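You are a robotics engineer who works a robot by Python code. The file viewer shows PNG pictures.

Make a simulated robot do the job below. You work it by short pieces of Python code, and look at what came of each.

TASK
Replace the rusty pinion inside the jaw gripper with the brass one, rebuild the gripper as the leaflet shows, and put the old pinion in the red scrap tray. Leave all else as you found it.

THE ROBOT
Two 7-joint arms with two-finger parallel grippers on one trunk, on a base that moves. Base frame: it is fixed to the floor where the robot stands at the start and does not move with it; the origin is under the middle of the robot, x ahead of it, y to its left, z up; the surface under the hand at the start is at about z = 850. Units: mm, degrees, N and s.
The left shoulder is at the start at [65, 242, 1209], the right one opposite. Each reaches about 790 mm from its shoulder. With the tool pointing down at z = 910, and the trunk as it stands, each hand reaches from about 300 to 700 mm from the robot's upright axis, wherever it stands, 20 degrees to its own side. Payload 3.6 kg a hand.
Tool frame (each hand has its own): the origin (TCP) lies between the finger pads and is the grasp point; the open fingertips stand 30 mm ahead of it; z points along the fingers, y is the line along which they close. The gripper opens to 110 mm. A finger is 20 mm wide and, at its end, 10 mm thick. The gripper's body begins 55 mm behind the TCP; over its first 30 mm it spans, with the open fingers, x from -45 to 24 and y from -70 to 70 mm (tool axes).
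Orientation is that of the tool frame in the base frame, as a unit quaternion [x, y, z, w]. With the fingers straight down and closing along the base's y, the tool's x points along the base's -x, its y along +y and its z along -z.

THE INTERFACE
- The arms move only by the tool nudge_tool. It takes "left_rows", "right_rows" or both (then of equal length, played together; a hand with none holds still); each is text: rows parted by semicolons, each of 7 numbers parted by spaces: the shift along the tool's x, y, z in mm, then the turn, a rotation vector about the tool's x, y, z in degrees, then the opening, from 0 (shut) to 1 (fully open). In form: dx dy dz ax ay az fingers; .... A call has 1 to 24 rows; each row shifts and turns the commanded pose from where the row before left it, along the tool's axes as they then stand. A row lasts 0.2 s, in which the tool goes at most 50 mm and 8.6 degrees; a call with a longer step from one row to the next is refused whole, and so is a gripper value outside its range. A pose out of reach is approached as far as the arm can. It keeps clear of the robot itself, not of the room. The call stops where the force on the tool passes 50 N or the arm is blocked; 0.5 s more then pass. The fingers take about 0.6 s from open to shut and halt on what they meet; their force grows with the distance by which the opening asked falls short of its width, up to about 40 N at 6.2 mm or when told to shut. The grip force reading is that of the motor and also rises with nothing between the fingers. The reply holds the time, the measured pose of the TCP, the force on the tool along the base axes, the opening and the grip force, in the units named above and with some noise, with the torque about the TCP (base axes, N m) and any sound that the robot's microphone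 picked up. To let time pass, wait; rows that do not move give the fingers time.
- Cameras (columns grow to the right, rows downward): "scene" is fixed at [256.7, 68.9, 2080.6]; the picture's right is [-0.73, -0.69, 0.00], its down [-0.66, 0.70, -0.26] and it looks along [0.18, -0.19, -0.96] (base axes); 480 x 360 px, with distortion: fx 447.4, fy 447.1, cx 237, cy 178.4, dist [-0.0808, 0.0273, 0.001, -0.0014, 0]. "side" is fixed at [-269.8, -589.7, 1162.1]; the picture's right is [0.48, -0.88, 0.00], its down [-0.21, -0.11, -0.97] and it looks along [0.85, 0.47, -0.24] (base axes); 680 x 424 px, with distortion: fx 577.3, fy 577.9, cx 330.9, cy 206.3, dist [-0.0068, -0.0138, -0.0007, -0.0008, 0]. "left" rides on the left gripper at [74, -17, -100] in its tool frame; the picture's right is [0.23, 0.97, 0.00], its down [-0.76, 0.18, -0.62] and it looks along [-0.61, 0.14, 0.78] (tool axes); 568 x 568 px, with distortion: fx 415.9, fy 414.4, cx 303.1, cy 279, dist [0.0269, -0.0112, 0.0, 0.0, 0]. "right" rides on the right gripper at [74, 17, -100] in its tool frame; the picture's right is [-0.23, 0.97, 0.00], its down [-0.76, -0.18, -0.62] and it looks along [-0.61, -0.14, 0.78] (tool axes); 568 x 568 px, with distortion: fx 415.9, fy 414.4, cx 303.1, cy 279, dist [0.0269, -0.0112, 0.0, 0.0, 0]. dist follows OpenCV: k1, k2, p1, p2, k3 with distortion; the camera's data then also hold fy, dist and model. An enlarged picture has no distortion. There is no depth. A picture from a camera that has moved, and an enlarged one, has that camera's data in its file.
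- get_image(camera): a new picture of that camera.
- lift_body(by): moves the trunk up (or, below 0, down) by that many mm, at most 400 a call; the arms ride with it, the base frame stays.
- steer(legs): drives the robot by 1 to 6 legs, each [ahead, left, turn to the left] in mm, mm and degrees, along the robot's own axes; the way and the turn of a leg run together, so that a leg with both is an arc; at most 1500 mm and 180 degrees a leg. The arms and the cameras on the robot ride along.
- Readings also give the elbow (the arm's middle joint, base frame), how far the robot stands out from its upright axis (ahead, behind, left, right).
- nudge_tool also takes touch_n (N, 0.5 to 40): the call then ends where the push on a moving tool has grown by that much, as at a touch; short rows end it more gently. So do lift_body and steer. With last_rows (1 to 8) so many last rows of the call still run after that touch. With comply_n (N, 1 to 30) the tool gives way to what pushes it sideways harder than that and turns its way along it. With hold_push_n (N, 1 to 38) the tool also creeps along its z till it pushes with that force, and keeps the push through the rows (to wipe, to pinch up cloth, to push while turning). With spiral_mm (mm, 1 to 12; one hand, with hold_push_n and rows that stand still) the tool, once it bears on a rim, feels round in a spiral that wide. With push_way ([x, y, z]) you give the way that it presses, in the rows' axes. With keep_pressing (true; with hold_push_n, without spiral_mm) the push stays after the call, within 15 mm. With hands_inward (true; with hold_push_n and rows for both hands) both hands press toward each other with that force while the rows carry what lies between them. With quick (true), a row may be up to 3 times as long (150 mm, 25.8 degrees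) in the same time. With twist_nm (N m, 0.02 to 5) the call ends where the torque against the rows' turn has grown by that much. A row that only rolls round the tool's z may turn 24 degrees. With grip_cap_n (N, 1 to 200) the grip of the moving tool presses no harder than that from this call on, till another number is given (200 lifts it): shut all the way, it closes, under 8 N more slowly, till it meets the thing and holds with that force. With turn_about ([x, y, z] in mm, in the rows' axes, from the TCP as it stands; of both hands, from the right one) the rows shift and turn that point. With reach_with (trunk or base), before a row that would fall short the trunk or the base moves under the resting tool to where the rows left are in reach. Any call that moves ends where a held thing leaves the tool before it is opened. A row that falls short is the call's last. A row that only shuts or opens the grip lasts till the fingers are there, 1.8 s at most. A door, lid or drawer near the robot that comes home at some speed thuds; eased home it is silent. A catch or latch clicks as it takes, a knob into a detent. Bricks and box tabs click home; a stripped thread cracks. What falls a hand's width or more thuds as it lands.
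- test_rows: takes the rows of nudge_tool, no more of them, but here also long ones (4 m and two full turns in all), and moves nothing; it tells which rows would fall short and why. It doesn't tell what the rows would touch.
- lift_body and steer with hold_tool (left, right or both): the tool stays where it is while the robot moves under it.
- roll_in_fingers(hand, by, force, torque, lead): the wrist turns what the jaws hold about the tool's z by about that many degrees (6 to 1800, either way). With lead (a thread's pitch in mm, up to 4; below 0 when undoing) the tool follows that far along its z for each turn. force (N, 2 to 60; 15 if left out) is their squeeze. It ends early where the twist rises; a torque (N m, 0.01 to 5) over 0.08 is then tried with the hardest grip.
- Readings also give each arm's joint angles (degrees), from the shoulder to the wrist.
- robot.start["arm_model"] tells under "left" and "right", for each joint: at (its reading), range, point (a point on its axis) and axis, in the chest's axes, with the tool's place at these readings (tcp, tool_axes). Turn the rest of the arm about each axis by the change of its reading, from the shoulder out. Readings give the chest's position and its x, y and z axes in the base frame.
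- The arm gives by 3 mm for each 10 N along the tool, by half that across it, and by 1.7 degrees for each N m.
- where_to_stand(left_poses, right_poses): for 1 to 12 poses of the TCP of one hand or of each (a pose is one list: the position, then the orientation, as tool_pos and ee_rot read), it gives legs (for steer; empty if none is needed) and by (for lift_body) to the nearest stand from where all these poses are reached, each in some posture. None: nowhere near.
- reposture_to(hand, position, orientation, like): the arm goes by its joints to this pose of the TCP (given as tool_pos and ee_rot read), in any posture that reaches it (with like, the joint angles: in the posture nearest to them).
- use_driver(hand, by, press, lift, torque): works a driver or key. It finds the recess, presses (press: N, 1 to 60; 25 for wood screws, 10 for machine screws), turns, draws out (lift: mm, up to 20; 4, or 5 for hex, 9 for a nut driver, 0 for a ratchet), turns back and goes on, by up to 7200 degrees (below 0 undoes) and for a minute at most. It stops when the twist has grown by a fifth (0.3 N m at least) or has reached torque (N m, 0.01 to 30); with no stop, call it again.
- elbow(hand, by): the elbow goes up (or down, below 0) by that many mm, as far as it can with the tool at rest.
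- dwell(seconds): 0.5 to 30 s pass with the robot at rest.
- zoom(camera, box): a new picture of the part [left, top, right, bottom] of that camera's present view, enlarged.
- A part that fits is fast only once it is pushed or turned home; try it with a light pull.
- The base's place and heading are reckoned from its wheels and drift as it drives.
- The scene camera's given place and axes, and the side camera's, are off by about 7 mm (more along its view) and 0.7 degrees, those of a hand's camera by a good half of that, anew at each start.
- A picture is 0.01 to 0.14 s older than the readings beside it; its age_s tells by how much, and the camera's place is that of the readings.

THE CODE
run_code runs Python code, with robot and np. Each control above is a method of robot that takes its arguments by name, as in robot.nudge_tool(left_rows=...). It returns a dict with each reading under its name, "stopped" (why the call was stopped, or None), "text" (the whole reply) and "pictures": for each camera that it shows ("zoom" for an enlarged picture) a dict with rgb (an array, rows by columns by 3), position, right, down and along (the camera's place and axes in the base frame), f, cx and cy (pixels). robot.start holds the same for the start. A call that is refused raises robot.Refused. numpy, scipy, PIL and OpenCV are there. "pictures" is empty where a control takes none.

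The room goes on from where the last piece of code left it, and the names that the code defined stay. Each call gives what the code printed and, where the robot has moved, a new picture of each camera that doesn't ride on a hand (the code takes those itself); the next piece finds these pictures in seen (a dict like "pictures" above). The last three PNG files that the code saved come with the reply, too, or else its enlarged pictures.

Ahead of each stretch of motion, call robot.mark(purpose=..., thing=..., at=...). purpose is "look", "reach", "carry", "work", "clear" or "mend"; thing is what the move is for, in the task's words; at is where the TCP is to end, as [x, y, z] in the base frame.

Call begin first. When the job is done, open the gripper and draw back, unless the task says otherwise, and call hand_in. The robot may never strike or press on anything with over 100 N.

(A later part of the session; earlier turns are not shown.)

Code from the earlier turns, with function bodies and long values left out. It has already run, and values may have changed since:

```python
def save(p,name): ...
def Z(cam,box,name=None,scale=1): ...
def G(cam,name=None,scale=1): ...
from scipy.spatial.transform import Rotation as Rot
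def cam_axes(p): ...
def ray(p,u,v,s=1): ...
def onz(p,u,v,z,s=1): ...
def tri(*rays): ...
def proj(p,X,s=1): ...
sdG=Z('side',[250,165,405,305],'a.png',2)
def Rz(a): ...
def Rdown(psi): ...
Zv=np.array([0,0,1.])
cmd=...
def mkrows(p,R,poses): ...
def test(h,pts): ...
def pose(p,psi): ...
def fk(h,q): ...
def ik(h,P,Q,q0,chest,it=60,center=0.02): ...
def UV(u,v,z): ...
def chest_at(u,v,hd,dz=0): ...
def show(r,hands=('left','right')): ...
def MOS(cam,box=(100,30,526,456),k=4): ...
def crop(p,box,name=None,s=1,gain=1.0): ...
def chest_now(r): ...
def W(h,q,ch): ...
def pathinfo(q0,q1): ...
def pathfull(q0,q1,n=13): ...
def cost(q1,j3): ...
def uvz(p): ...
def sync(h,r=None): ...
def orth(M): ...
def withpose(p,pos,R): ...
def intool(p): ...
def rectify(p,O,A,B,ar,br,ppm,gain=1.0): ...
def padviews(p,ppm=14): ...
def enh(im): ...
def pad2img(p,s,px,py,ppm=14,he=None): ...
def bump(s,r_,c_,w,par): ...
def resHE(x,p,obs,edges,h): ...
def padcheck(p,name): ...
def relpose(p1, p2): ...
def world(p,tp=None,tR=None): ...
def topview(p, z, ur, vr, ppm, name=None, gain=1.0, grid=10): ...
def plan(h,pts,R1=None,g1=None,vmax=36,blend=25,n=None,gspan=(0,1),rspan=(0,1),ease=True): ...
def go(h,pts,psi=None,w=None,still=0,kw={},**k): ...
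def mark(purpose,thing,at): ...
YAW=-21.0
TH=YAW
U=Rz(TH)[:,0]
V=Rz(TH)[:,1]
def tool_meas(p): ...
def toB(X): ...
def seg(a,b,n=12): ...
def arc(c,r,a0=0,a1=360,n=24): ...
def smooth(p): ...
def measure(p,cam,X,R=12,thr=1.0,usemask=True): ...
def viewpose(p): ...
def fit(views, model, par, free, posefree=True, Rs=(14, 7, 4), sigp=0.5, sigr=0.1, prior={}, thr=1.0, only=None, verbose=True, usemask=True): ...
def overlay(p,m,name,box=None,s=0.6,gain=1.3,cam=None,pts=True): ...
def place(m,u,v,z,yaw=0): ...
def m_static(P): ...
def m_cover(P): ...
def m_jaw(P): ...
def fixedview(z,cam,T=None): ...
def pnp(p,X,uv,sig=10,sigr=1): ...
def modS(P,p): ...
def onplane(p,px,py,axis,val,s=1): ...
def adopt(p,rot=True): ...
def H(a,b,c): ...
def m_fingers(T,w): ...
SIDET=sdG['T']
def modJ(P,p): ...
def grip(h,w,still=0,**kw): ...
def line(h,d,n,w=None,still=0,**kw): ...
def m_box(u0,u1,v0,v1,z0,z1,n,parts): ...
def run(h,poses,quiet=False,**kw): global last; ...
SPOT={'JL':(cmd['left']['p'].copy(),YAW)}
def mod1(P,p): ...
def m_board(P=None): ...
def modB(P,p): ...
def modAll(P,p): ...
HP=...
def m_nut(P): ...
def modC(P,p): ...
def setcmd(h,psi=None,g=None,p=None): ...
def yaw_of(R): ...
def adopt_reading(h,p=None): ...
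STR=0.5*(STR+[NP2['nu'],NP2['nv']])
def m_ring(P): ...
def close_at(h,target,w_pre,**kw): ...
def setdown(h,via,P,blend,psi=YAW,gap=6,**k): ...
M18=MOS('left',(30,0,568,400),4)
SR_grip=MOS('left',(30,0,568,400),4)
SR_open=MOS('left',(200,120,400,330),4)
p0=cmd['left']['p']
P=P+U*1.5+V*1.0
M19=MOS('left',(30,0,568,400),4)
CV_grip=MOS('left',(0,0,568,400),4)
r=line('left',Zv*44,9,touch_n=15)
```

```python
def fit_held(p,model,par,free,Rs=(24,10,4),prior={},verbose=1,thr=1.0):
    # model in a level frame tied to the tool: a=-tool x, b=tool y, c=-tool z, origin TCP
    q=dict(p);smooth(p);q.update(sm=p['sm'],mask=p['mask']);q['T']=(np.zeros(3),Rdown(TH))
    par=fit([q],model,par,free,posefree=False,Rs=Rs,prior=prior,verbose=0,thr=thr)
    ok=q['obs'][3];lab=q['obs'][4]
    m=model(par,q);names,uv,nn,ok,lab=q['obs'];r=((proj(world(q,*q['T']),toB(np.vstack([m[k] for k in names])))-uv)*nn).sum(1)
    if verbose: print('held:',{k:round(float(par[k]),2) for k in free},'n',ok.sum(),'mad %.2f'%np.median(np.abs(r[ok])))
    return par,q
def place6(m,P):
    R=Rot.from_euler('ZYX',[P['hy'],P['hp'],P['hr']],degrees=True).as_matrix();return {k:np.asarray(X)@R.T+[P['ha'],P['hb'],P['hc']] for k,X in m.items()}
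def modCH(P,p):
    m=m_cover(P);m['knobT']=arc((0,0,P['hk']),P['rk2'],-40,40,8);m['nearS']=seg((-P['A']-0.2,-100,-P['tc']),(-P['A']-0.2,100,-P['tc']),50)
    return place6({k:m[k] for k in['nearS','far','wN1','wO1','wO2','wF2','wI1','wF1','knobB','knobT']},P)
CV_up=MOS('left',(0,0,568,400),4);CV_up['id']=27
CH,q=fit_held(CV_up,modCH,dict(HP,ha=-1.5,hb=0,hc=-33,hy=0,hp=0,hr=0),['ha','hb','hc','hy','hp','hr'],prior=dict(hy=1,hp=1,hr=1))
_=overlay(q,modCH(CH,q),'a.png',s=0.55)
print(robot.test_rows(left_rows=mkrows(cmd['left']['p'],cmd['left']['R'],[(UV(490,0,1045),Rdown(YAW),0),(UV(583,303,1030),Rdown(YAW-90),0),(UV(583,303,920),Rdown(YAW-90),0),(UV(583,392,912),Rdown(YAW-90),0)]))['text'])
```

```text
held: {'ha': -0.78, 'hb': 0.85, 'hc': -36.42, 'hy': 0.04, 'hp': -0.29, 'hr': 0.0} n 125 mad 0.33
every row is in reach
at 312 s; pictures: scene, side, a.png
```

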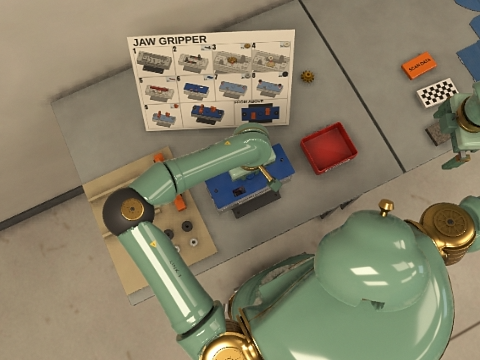

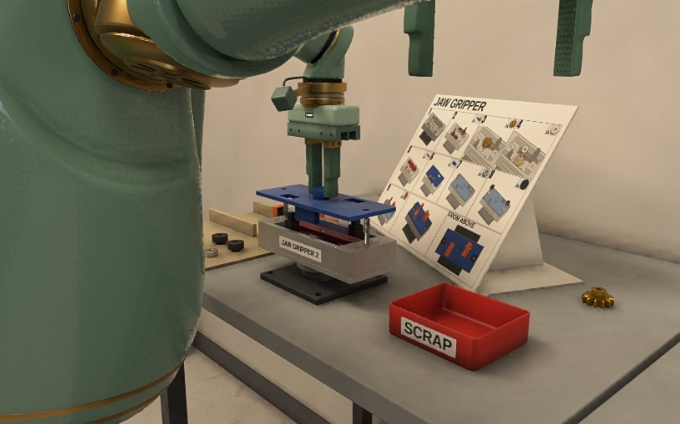

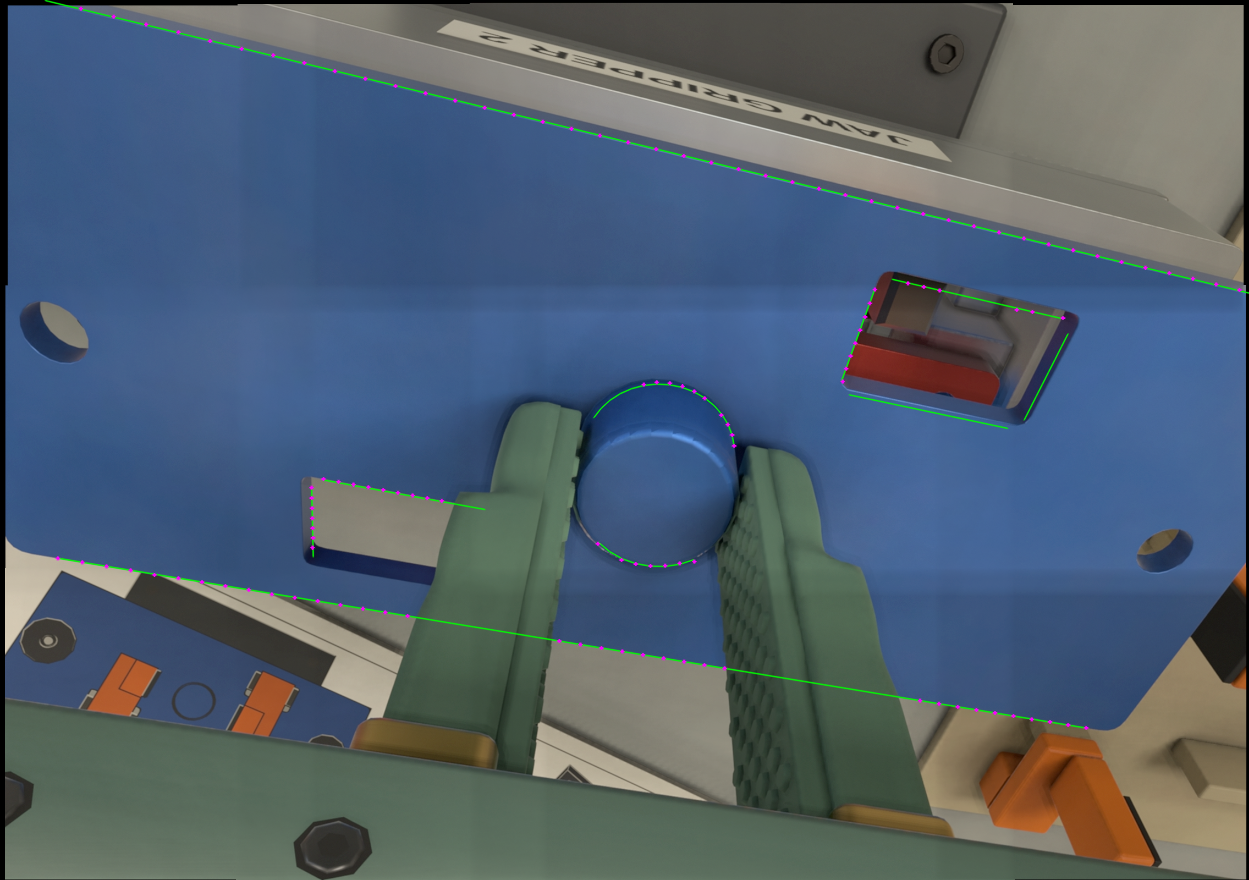

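```python
p0=cmd['left']['p'];P=UV(583,304,920.8)
r=setdown('left',[p0+Zv*36,UV(583,304,1051)],P,[18,60],psi=YAW-90,gap=8,rspan=(0.15,0.72))
CV_down=MOS('left',(0,0,568,400),3);crop(CV_down,(0,0,1704,1200),'a.png',0.7)
```

```text
t 317.0 stopped: None
left pos [654.3  76.  928.3] uvz [583.61 305.43 928.3 ] ypr [-110.78    0.03    0.16] F [0.6, 0.3, -3.9] M [0.0, -0.01, 0.0] w 25.1 gf 39.8 q [84.3, 53.3, -88.1, 92.3, 111.8, -98.3, -21.5]
  > left joints allow a turn about the tool's z of: [150.0, -200.0]
   meas-cmd (uvz) [ 0.61  1.43 -0.5 ]
t 318.6 stopped: stopped in row 5 (left hand): the force on the tool changed by as much as was asked; the commanded pose now lies on the row's line, as far along as the tool got
left pos [651.5  75.7 922.5] uvz [581.1  304.15 922.5 ] ypr [-110.78    0.      0.  ] F [-0.3, -0.7, -4.0] M [-0.01, 0.0, -0.03] w 25.1 gf 40.2 q [83.5, 53.1, -88.1, 92.0, 111.0, -97.5, -21.9]
  > left joints allow a turn about the tool's z of: [150.0, -200.0]
  > stopped in row 5 (left hand): the force on the tool changed by as much as was asked; the commanded pose now lies on the row's line, as far along as the tool got
   meas-cmd (uvz) [-1.9   0.15  0.  ]
at 319 s; pictures: scene, side, a.png
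```

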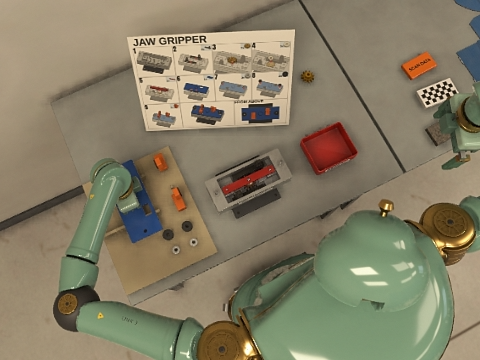

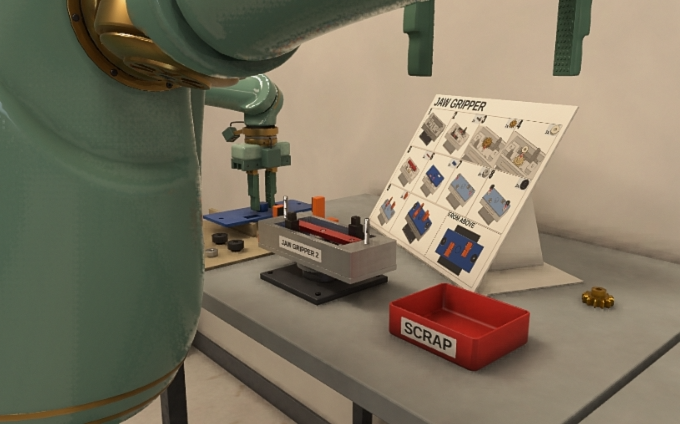

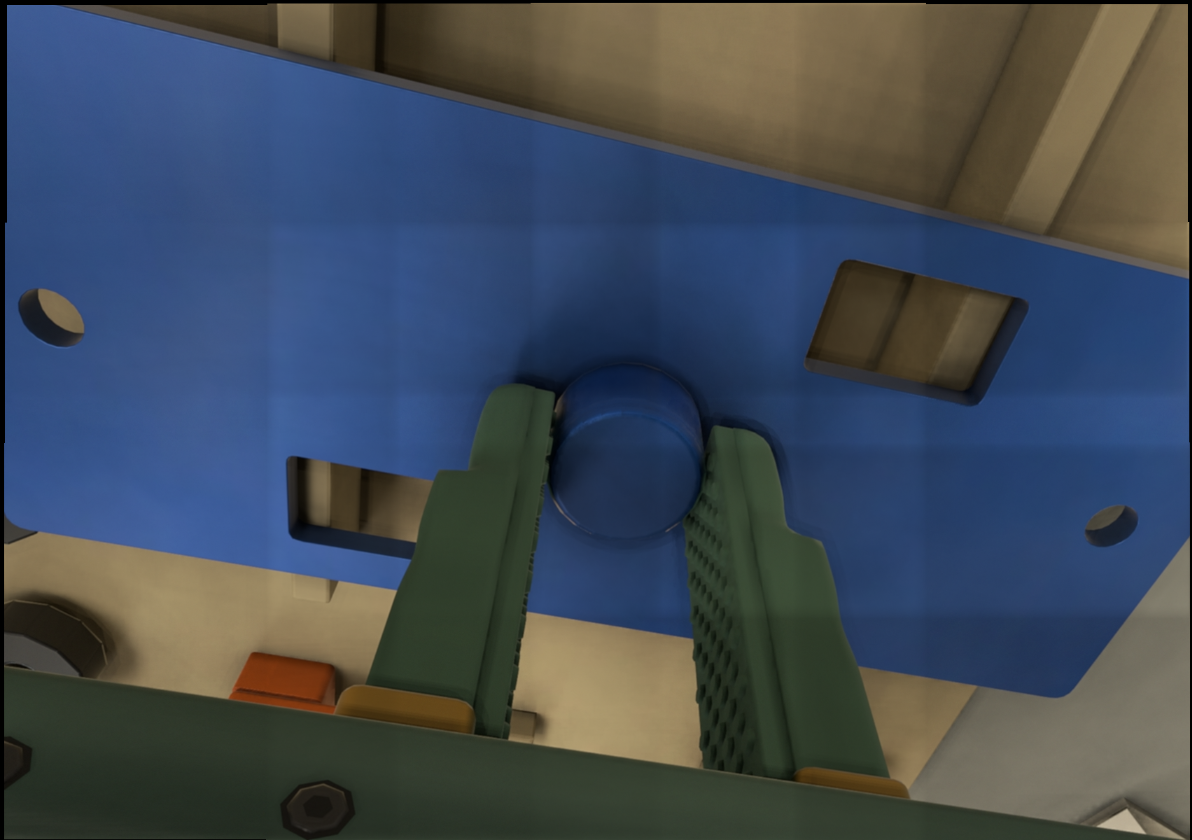

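```python
c=cmd['left'];p=c['p']-Zv*1.2
r=run('left',[(p,c['R'],0),(p,c['R'],0)])
mark('clear','blue cover',p)
r=grip('left',36)
CV_open=MOS('left',(0,0,568,400),3)
adopt_reading('left',CV_open);SPOT['CV']=(cmd['left']['p'].copy(),YAW-90)
sc2=Z('scene',[200,145,296,217],'a.png',2.6);sd2=fixedview(Z('side',[255,190,400,280],'b.png',1.8),'side',SIDET)
```

```text
t 319.1 stopped: None
left pos [651.9  75.9 921.6] uvz [581.4  304.48 921.6 ] ypr [-110.78    0.      0.  ] F [0.4, 0.8, -0.4] M [-0.01, 0.23, -0.06] w 25.1 gf 39.8 q [83.4, 53.1, -88.1, 92.1, 111.0, -97.4, -21.9]
  > left joints allow a turn about the tool's z of: [150.0, -200.0]
   meas-cmd (uvz) [-1.6   0.48  0.3 ]
t 320.3 stopped: None
left pos [652.1  76.1 921.8] uvz [581.52 304.74 921.8 ] ypr [-110.78    0.      0.  ] F [-0.1, -0.5, 0.0] M [-0.04, -0.01, 0.0] w 36.1 gf 0.1 q [83.5, 53.2, -88.1, 92.1, 111.0, -97.5, -21.9]
  > left joints allow a turn about the tool's z of: [150.0, -200.0]
   meas-cmd (uvz) [-1.48  0.74  0.5 ]
at 320 s; pictures: scene, side, a.png, b.png
```

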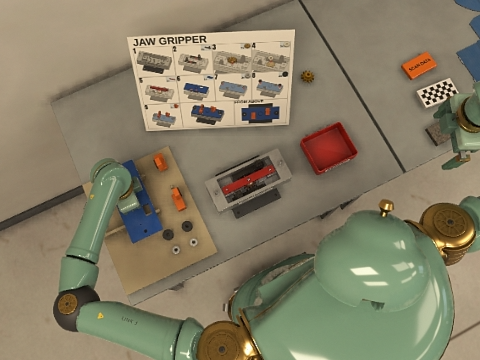

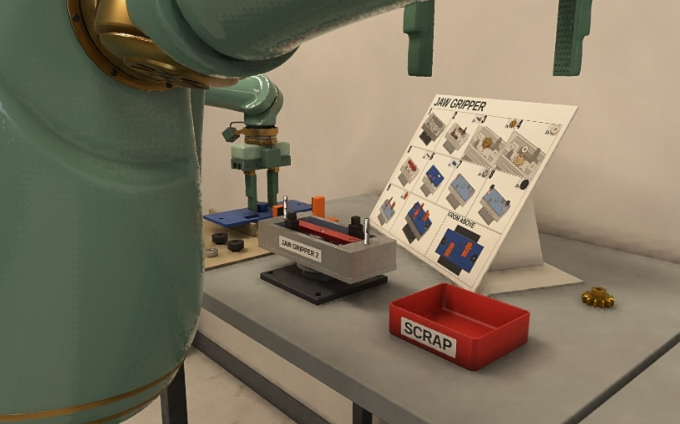

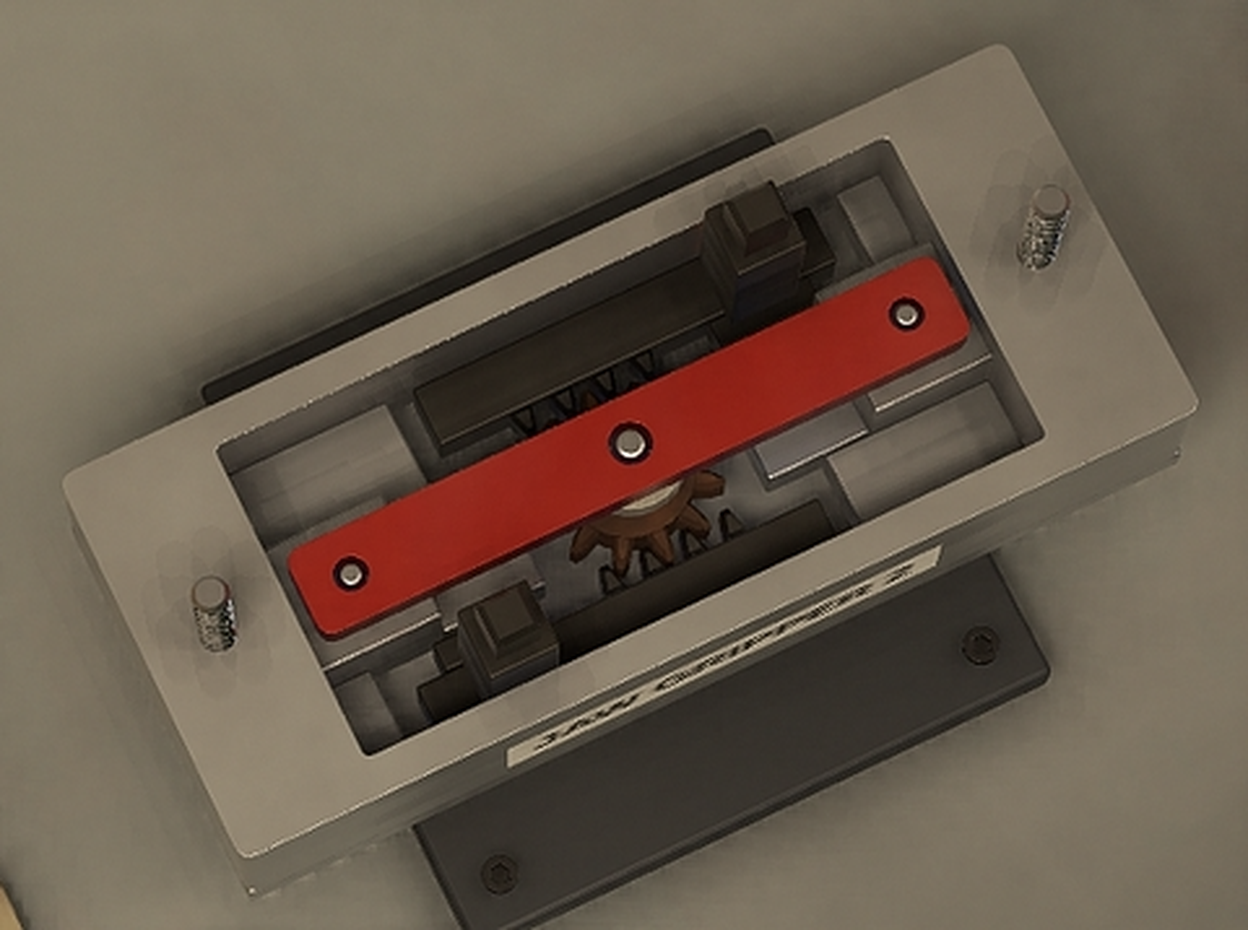

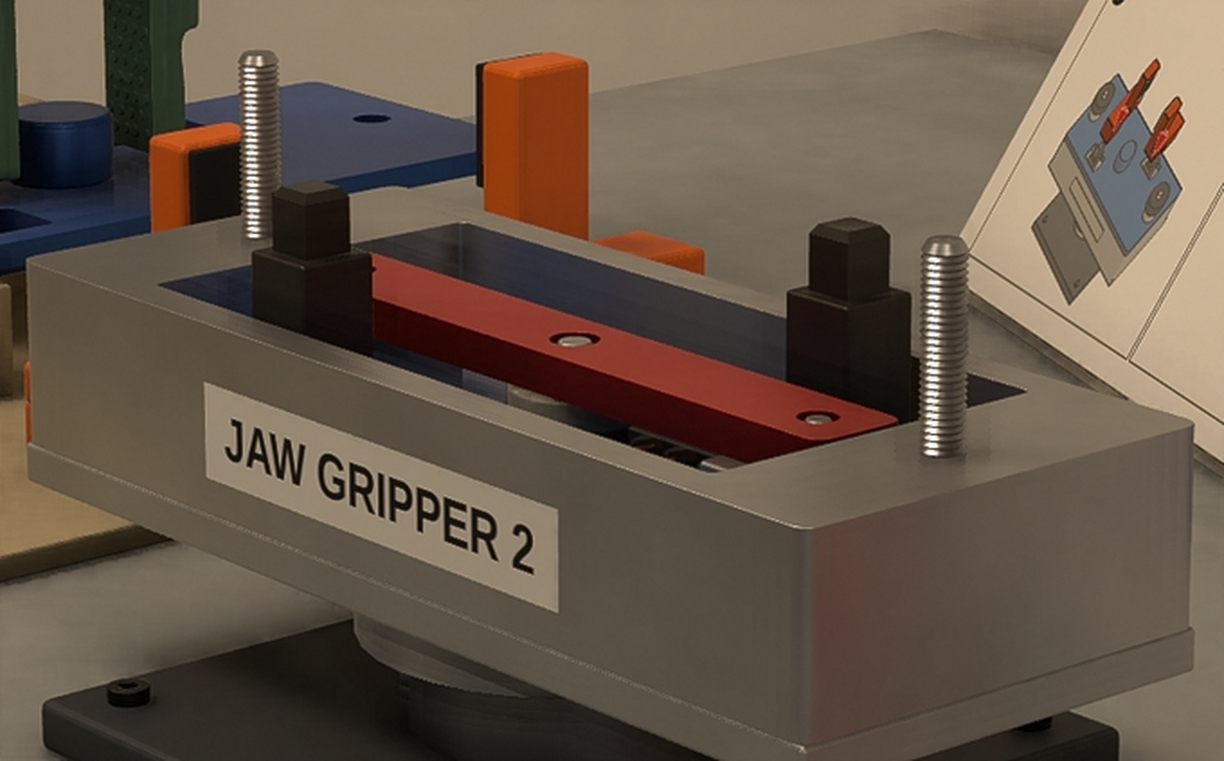

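```python
fixedview(sc2,'scene');O=np.array([HP['u'],HP['v'],HP['z']-5.8])
pnp(sc2,O+np.array([(44,109,0),(44,-109,0),(-44,-109,0),(-44,109,0),(0,94,36.5),(0,-94,36.5),(-45,50,-11.5),(-45,-50,-11.5)]),(np.array([(66,476),(1003,47),(1195,407),(246,853),(210,592),(1050,201),(507,750),(937,547)])+0.5)/2.6-0.5)
ws=world(sc2,*sc2['T'])
for k,uv in dict(p1=(216,443),p2=(890,137),p3=(1046,437),p4=(366,757),b1=(286,553),b2=(933,254),b3=(974,342),b4=(327,640),pinL=(351,573),pinC=(630,442),pinR=(906,314)).items(): print(k,onplane(ws,*uv,2,O[2],2.6)-O)
fit([sdG],modS,HP,[],sigp=8,sigr=1,Rs=(5,3),verbose=0);SIDET=sdG['T'];wd=world(sd2,*SIDET)
for k,uv in dict(pinC=(574,341),pinR=(817,419)).items(): print(k,onplane(wd,*uv,0,O[0],1.8)-O)
for k,uv in dict(bartop=(600,373),barbot=(600,408),washtop=(540,388),washbot=(540,404)).items(): print(k,onplane(wd,*uv,0,O[0]-10,1.8)-O)
for k,uv in dict(pocket1=(158,285),pocket2=(700,473),pocket3=(1027,391),pocket4=(462,223),studL=(258,238),studR=(943,455)).items(): print(k,onplane(wd,*uv,2,O[2],1.8)-O)
```

```text
[-0.66  2.86  8.04  0.14 -0.25  0.02] 0.9344782621792547
p1 [37.22 77.61  0.  ]
p2 [ 36.4 -78.5  -0. ]
p3 [-36.19 -78.29   0.  ]
p4 [-36.49  77.95   0.  ]
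b1 [ 9.59 74.48  0.  ]
b2 [  9.45 -75.05   0.  ]
b3 [-11.39 -74.11   0.  ]
b4 [-10.78  74.7    0.  ]
pinL [-0.07 64.19  0.  ]
pinC [0.21 0.02 0.  ]
pinR [  0.19 -64.06   0.  ]
pinC [ 0.   -0.22 -1.28]
pinR [  0.   -64.2   -1.18]
bartop [-10.   -19.28  -1.14]
barbot [-10.   -19.27  -7.49]
washtop [-10.    -2.8   -7.53]
washbot [-10.    -2.78 -10.48]
pocket1 [-37.11  75.4    0.  ]
pocket2 [-37.69 -77.23   0.  ]
pocket3 [ 36.01 -78.1    0.  ]
pocket4 [34.55 75.18  0.  ]
studL [-2.51 91.43  0.  ]
studR [ -0.86 -95.58   0.  ]
at 320 s; pictures: none, as the robot has not moved
```

```python
P=UV(HP['u'],HP['v'],961);p0=cmd['left']['p']
mark('reach','red retaining bar',UV(HP['u'],HP['v'],956))
r=go('left',[p0+Zv*100,P+Zv*60,P],YAW-90,32,blend=[55,26])
M20=MOS('left',(30,0,568,400),4);M20['id']=28
HO=dict(u=HP['u'],v=HP['v'],z=HP['z']-5.8,yaw=HP['yaw'],A=45,B=110,PA=36.5,PB=78,bw=10,bl=75,bt=-0.7,bth=7,bu=0,bv=0,by=0,sb=93.75,sz=36.5,sr=2.9,pinb=64,hr=4.7)
def m_open(P):
    A,B,a,b=P['A'],P['B'],P['PA'],P['PB'];m={}
    m['oF']=seg((A,-B+5,0),(A,B-5,0),50);m['oN']=m['oF']*[-1,1,1];m['oL']=seg((-A+4,B,0),(A-4,B,0),24);m['oR']=m['oL']*[1,-1,1]
    m['pF']=seg((a,-b+3,0),(a,b-3,0),40);m['pN']=m['pF']*[-1,1,1];m['pL']=seg((-a+3,b,0),(a-3,b,0),20);m['pR']=m['pL']*[1,-1,1]
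    m['stL']=arc((0,P['sb'],P['sz']),P['sr'],0,360,16);m['stR']=arc((0,-P['sb'],P['sz']),P['sr'],0,360,16)
    return m
def m_bar(P):
    w,l=P['bw'],P['bl'];m={}
    m['bF']=seg((w,-l+4,0),(w,l-4,0),40);m['bN']=m['bF']*[-1,1,1];m['bL']=seg((-w+4,l,0),(w-4,l,0),6);m['bR']=m['bL']*[1,-1,1]
    m['hC']=arc((0,0,0),P['hr'],0,360,20);m['hL']=arc((0,P['pinb'],0),P.get('hr2',4),0,360,16);m['hR']=arc((0,-P['pinb'],0),P.get('hr2',4),0,360,16)
    return m
def modO(P,p):
    m=place(m_open(P),P['u'],P['v'],P['z'],P['yaw']);m.update(place(m_bar(P),P['u']+P['bu'],P['v']+P['bv'],P['z']+P['bt'],P['yaw']+P['by']))
    return {k:m[k] for k in p.get('use',m)}
_=overlay(M20,modO(HO,M20),'a.png',s=0.6)
```

```text
t 324.3 stopped: None
left pos [ 455.6 -176.5  961. ] uvz [488.59  -1.5  961.  ] ypr [-111.09    0.12    0.22] F [1.1, 0.5, -0.1] M [-0.04, -0.02, 0.02] w 32.3 gf 0.0 q [94.3, 15.4, -97.5, 104.1, 115.6, -99.4, 28.3]
  > left joints allow a turn about the tool's z of: [230.0, -190.0]
   meas-cmd (uvz) [ 0.87 -0.81  0.  ]
at 324 s; pictures: scene, side, a.png
```

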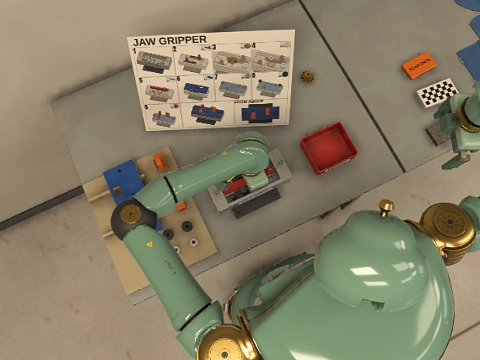

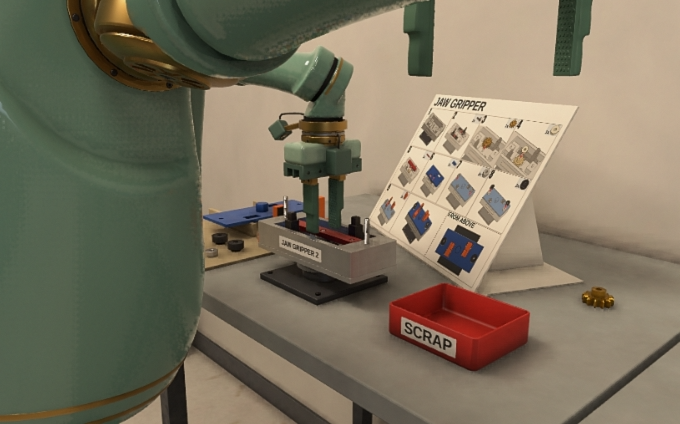

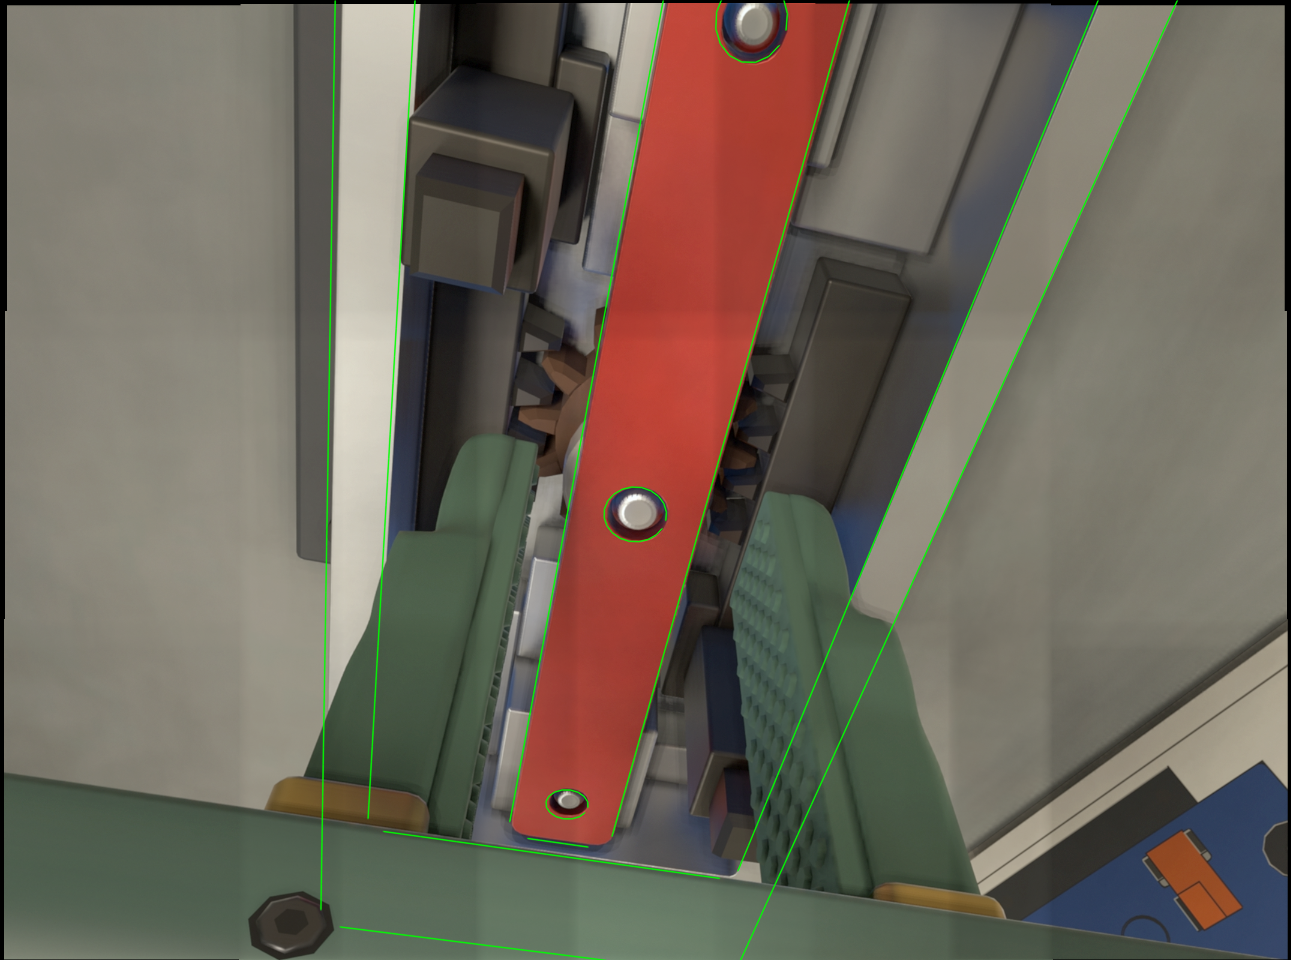

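```python
def m_pins(P): return {'tC':arc((0,0,P['cz']),P['cr'],0,360,16),'tL':arc((0,P['pinb'],P['pz']),P['pr'],0,360,16),'tR':arc((0,-P['pinb'],P['pz']),P['pr'],0,360,16)}
HO.update(cz=-1.3,cr=2.5,pz=-1.3,pr=1.9,hr2=4)
def modO(P,p):
    m=place({**m_open(P),**m_pins(P)},P['u'],P['v'],P['z'],P['yaw']);m.update(place(m_bar(P),P['u']+P['bu'],P['v']+P['bv'],P['z']+P['bt'],P['yaw']+P['by']))
    return {k:m[k] for k in p.get('use',m)}
M20['use']=['oF','oN','pF','pN','bF','bN','hC','hL','hR','bR']
H2=fit([M20],modO,HO,['PA','bw','bu','by','bt','hr','hr2','bl','pinb'],Rs=(14,6,4),verbose=2,prior=dict(bt=0.5,pinb=0.3))
_=overlay(M20,modO(H2,{}),'a.png',(800,0,1500,1500),s=0.9)
```

```text
view 0 tcp [488.16  -1.26 962.53] ypr [-111.05    0.      0.13] vs reading [-0.43  0.36  1.06] sd [0.1  0.19 0.07] n 214 mad 0.20
     {'oF': (21, -0.2), 'oN': (24, -0.2), 'pF': (22, 0.3), 'pN': (19, 0.2), 'bF': (39, -0.1), 'bN': (37, -0.1), 'hC': (20, -0.0), 'hL': (10, -0.1), 'hR': (16, 0.1), 'bR': (6, -0.0)}
  PA=36.58(0.03), bw=9.97(0.03), bu=-0.02(0.05), by=-0.04(0.04), bt=-0.52(0.36), hr=4.59(0.04), hr2=3.68(0.04), bl=74.97(0.24), pinb=63.98(0.18)
at 324 s; pictures: a.png
```

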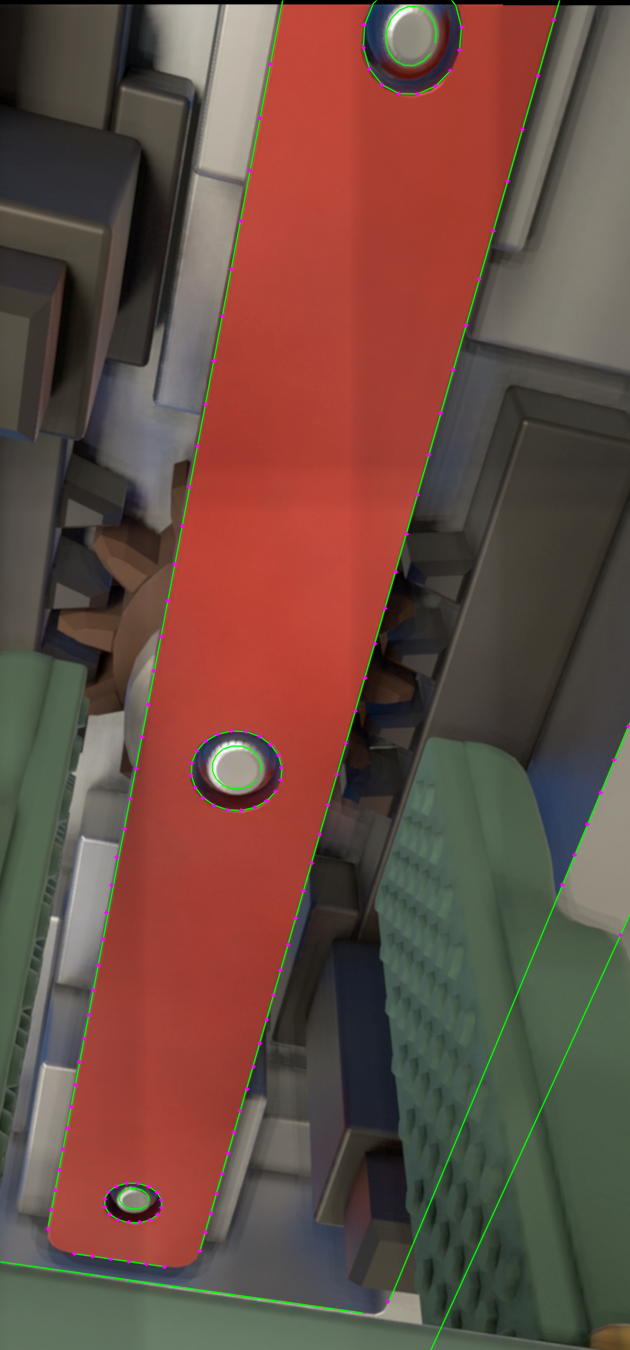

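```python
HO=H2
def close_at(h,target,w_pre,n=2,**kw):
    c=cmd[h];p0=c['p']
    return run(h,[(p0+(target-p0)*(i+1)/n,c['R'],c['g']+(w_pre/110-c['g'])*(i+1)/n) for i in range(n)]+[(target,c['R'],w_pre/110),(target,c['R'],0)],**kw)
adopt(M20,rot=False)
r=close_at('left',UV(HP['u'],HP['v'],955.9),27,grip_cap_n=30)
BR_grip=MOS('left',(130,0,460,400),4);BR_grip['id']=29;BR_grip['use']=['oF','oN','pF','pN','bF','bN','hC','hR','bR']
fit([BR_grip],modO,HO,[],Rs=(20,8,4),verbose=2)
_=overlay(BR_grip,modO(HO,{}),'a.png',s=0.6);z=Z('side',[290,205,360,250],'b.png',1.5)
```

```text
t 325.7 stopped: None
left pos [ 454.7 -175.5  953.8] uvz [487.39  -0.89 953.8 ] ypr [-111.1    0.     0. ] F [-0.5, 0.5, 0.9] M [0.11, -0.02, 0.08] w 19.6 gf 28.0 q [93.5, 15.5, -97.8, 104.0, 114.6, -98.9, 28.0]
  > left joints allow a turn about the tool's z of: [230.0, -190.0]
   meas-cmd (uvz) [-0.32 -0.2  -2.1 ]
view 0 tcp [487.57   0.03 955.93] ypr [-111.03   -0.03   -0.38] vs reading [-0.44  1.39  1.42] sd [0.06 0.08 0.05] n 176 mad 0.87
     {'oF': (14, -0.6), 'oN': (33, -0.5), 'pF': (15, -0.8), 'pN': (34, -0.3), 'bF': (29, 3.1), 'bN': (16, 3.2), 'hC': (19, -0.2), 'hR': (16, 0.4)}
at 326 s; pictures: scene, side, a.png, b.png
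```

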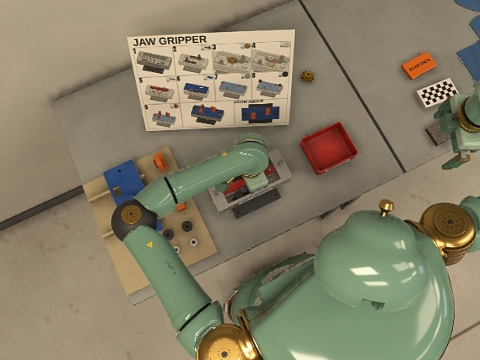

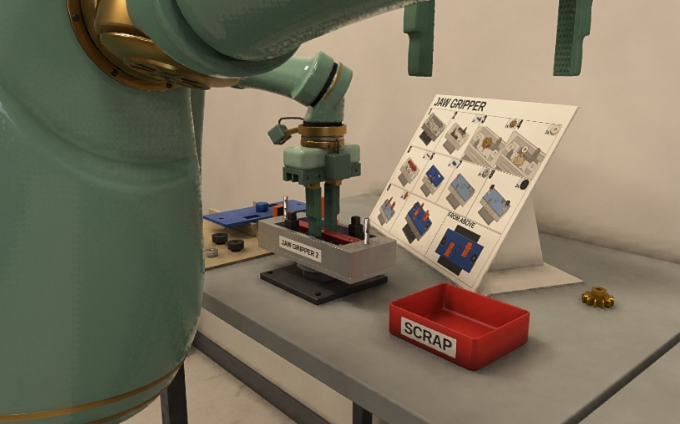

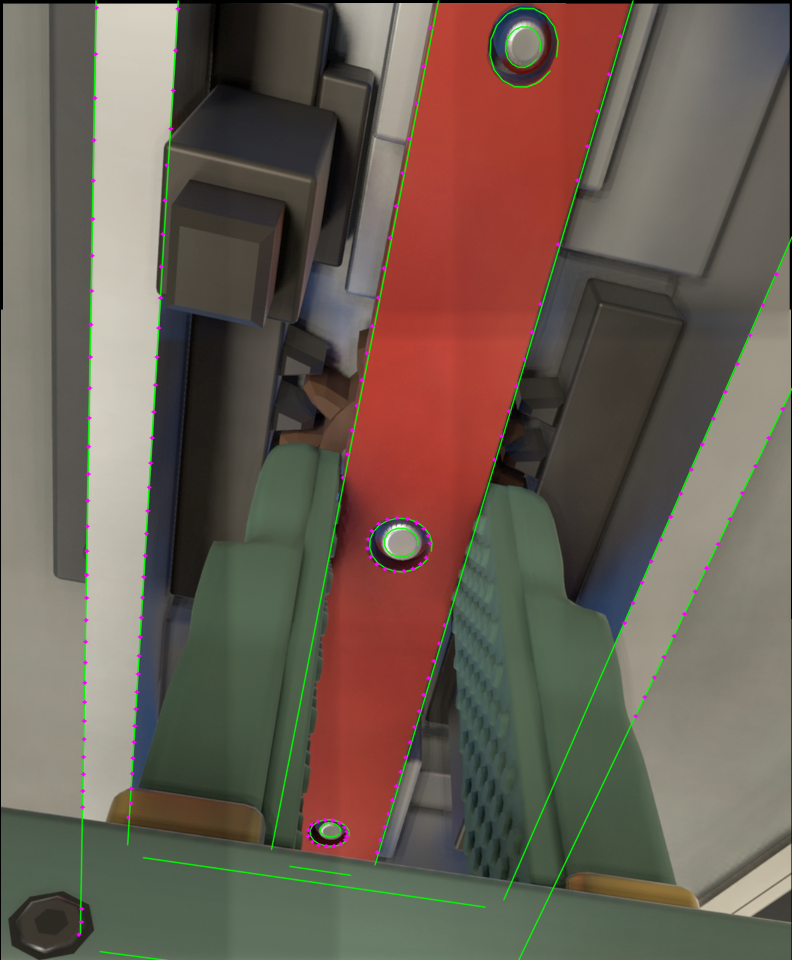

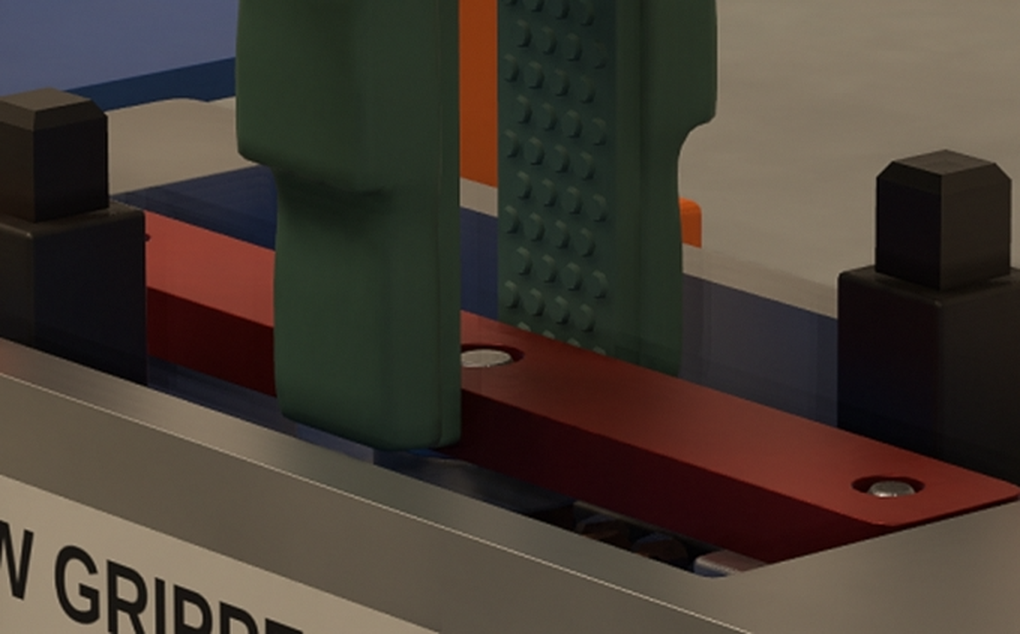

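```python
P=UV(583,388,913)
mark('carry','red retaining bar to the ribs of the board',P)
r=line('left',Zv*14,4,touch_n=12)
assert not r['stopped'] and r['left_gripper_width']>18
BR_up=MOS('left',(130,0,460,400),4);BR_up['id']=30;crop(BR_up,(0,0,1320,1600),'a.png',0.6);z=Z('side',[280,195,370,251],'b.png',1.5)
```

```text
t 327.0 stopped: None
left pos [ 454.4 -175.3  968.5] uvz [487.04  -0.81 968.5 ] ypr [-111.03    0.      0.  ] F [0.0, 0.1, -1.0] M [0.0, -0.02, 0.0] w 19.3 gf 27.7 q [95.3, 15.8, -97.3, 104.8, 116.8, -99.6, 28.7]
  > left joints allow a turn about the tool's z of: [230.0, -190.0]
   meas-cmd (uvz) [-0.68 -0.12 -1.4 ]
at 327 s; pictures: scene, side, a.png, b.png
```

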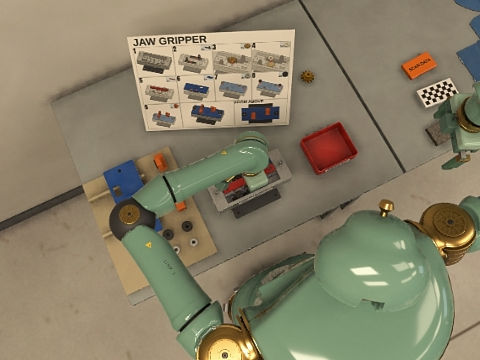

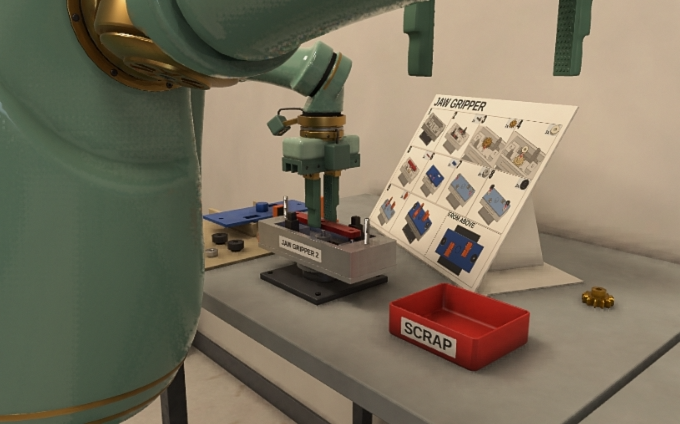

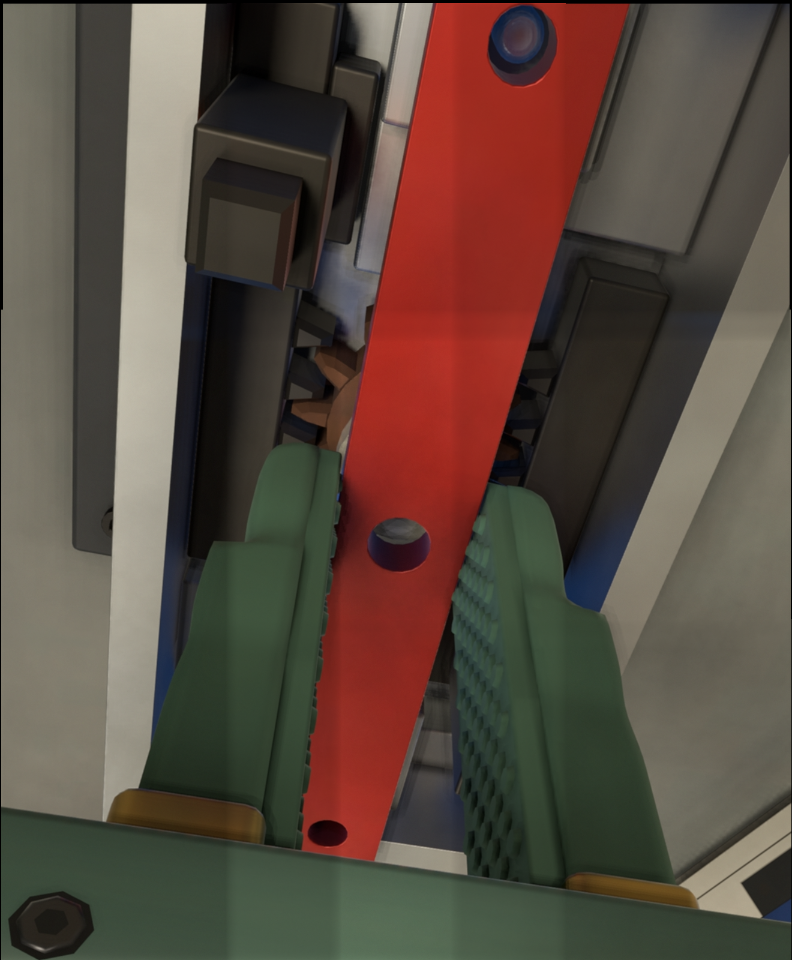

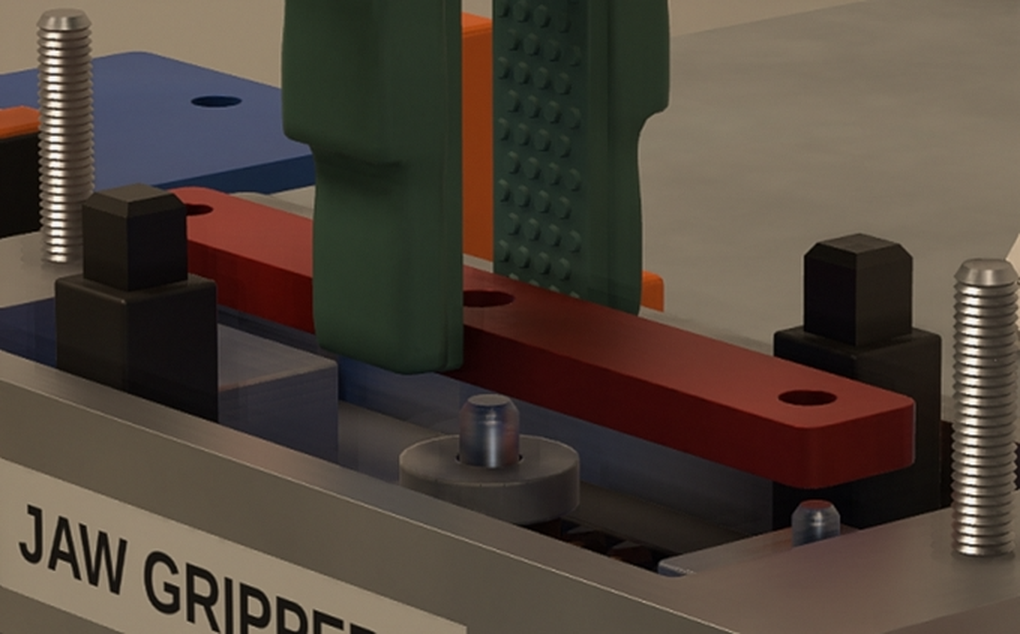

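```python
p0=cmd['left']['p'];P=UV(583,388,913.5)
r=setdown('left',[p0+Zv*58,UV(583,388,1025)],P,[18,60],psi=YAW,gap=8,rspan=(0.15,0.75))
assert r['stopped'] and abs(r['left_tool_pos'][2]-913)<4
mark('clear','red retaining bar',cmd['left']['p'])
c=cmd['left'];p=c['p']-Zv*0.5
r=run('left',[(p,c['R'],0),(p,c['R'],31/110),(p,c['R'],31/110),(p,c['R'],31/110)])
BR_open=MOS('left',(130,0,460,400),4);crop(BR_open,(0,0,1320,1600),'c.png',0.5)
adopt_reading('left',BR_open);SPOT['BR']=(cmd['left']['p'].copy(),YAW)
sc3=fixedview(Z('scene',[224,163,272,199],'a.png',2.6),'scene',sc2['T']);sd3=fixedview(Z('side',[290,205,360,250],'b.png',1.5),'side',SIDET)
```

```text
t 332.3 stopped: None
left pos [682.4 154.  919.2] uvz [581.89 388.32 919.2 ] ypr [-21.2   -0.23   0.04] F [0.6, -0.2, -0.8] M [-0.01, -0.01, 0.04] w 19.3 gf 27.9 q [93.8, 59.0, -104.0, 84.8, 114.8, -86.6, 50.0]
  > left joints allow a turn about the tool's z of: [220.0, -130.0]
   meas-cmd (uvz) [-1.11  0.32 -2.3 ]
t 333.7 stopped: stopped in row 5 (left hand): the force on the tool changed by as much as was asked; the commanded pose now lies on the row's line, as far along as the tool got
left pos [684.4 153.1 913.9] uvz [584.08 388.2  913.9 ] ypr [-21.09  -0.23   0.04] F [0.5, 0.3, -1.6] M [0.02, -0.01, 0.01] w 19.3 gf 27.7 q [93.1, 58.6, -103.9, 84.3, 114.4, -86.0, 49.6]
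  > left joints allow a turn about the tool's z of: [220.0, -130.0]
  > stopped in row 5 (left hand): the force on the tool changed by as much as was asked; the commanded pose now lies on the row's line, as far along as the tool got
   meas-cmd (uvz) [1.08 0.2  0.  ]
t 334.8 stopped: None
left pos [683.8 153.7 913.5] uvz [583.3  388.54 913.5 ] ypr [-21.09  -0.23   0.04] F [-0.3, 0.0, -0.2] M [-0.01, 0.0, 0.0] w 30.5 gf 0.0 q [93.0, 58.6, -103.9, 84.1, 114.4, -85.9, 49.5]
  > left joints allow a turn about the tool's z of: [220.0, -130.0]
   meas-cmd (uvz) [0.3  0.54 0.1 ]
at 335 s; pictures: scene, side, c.png, a.png, b.png
```

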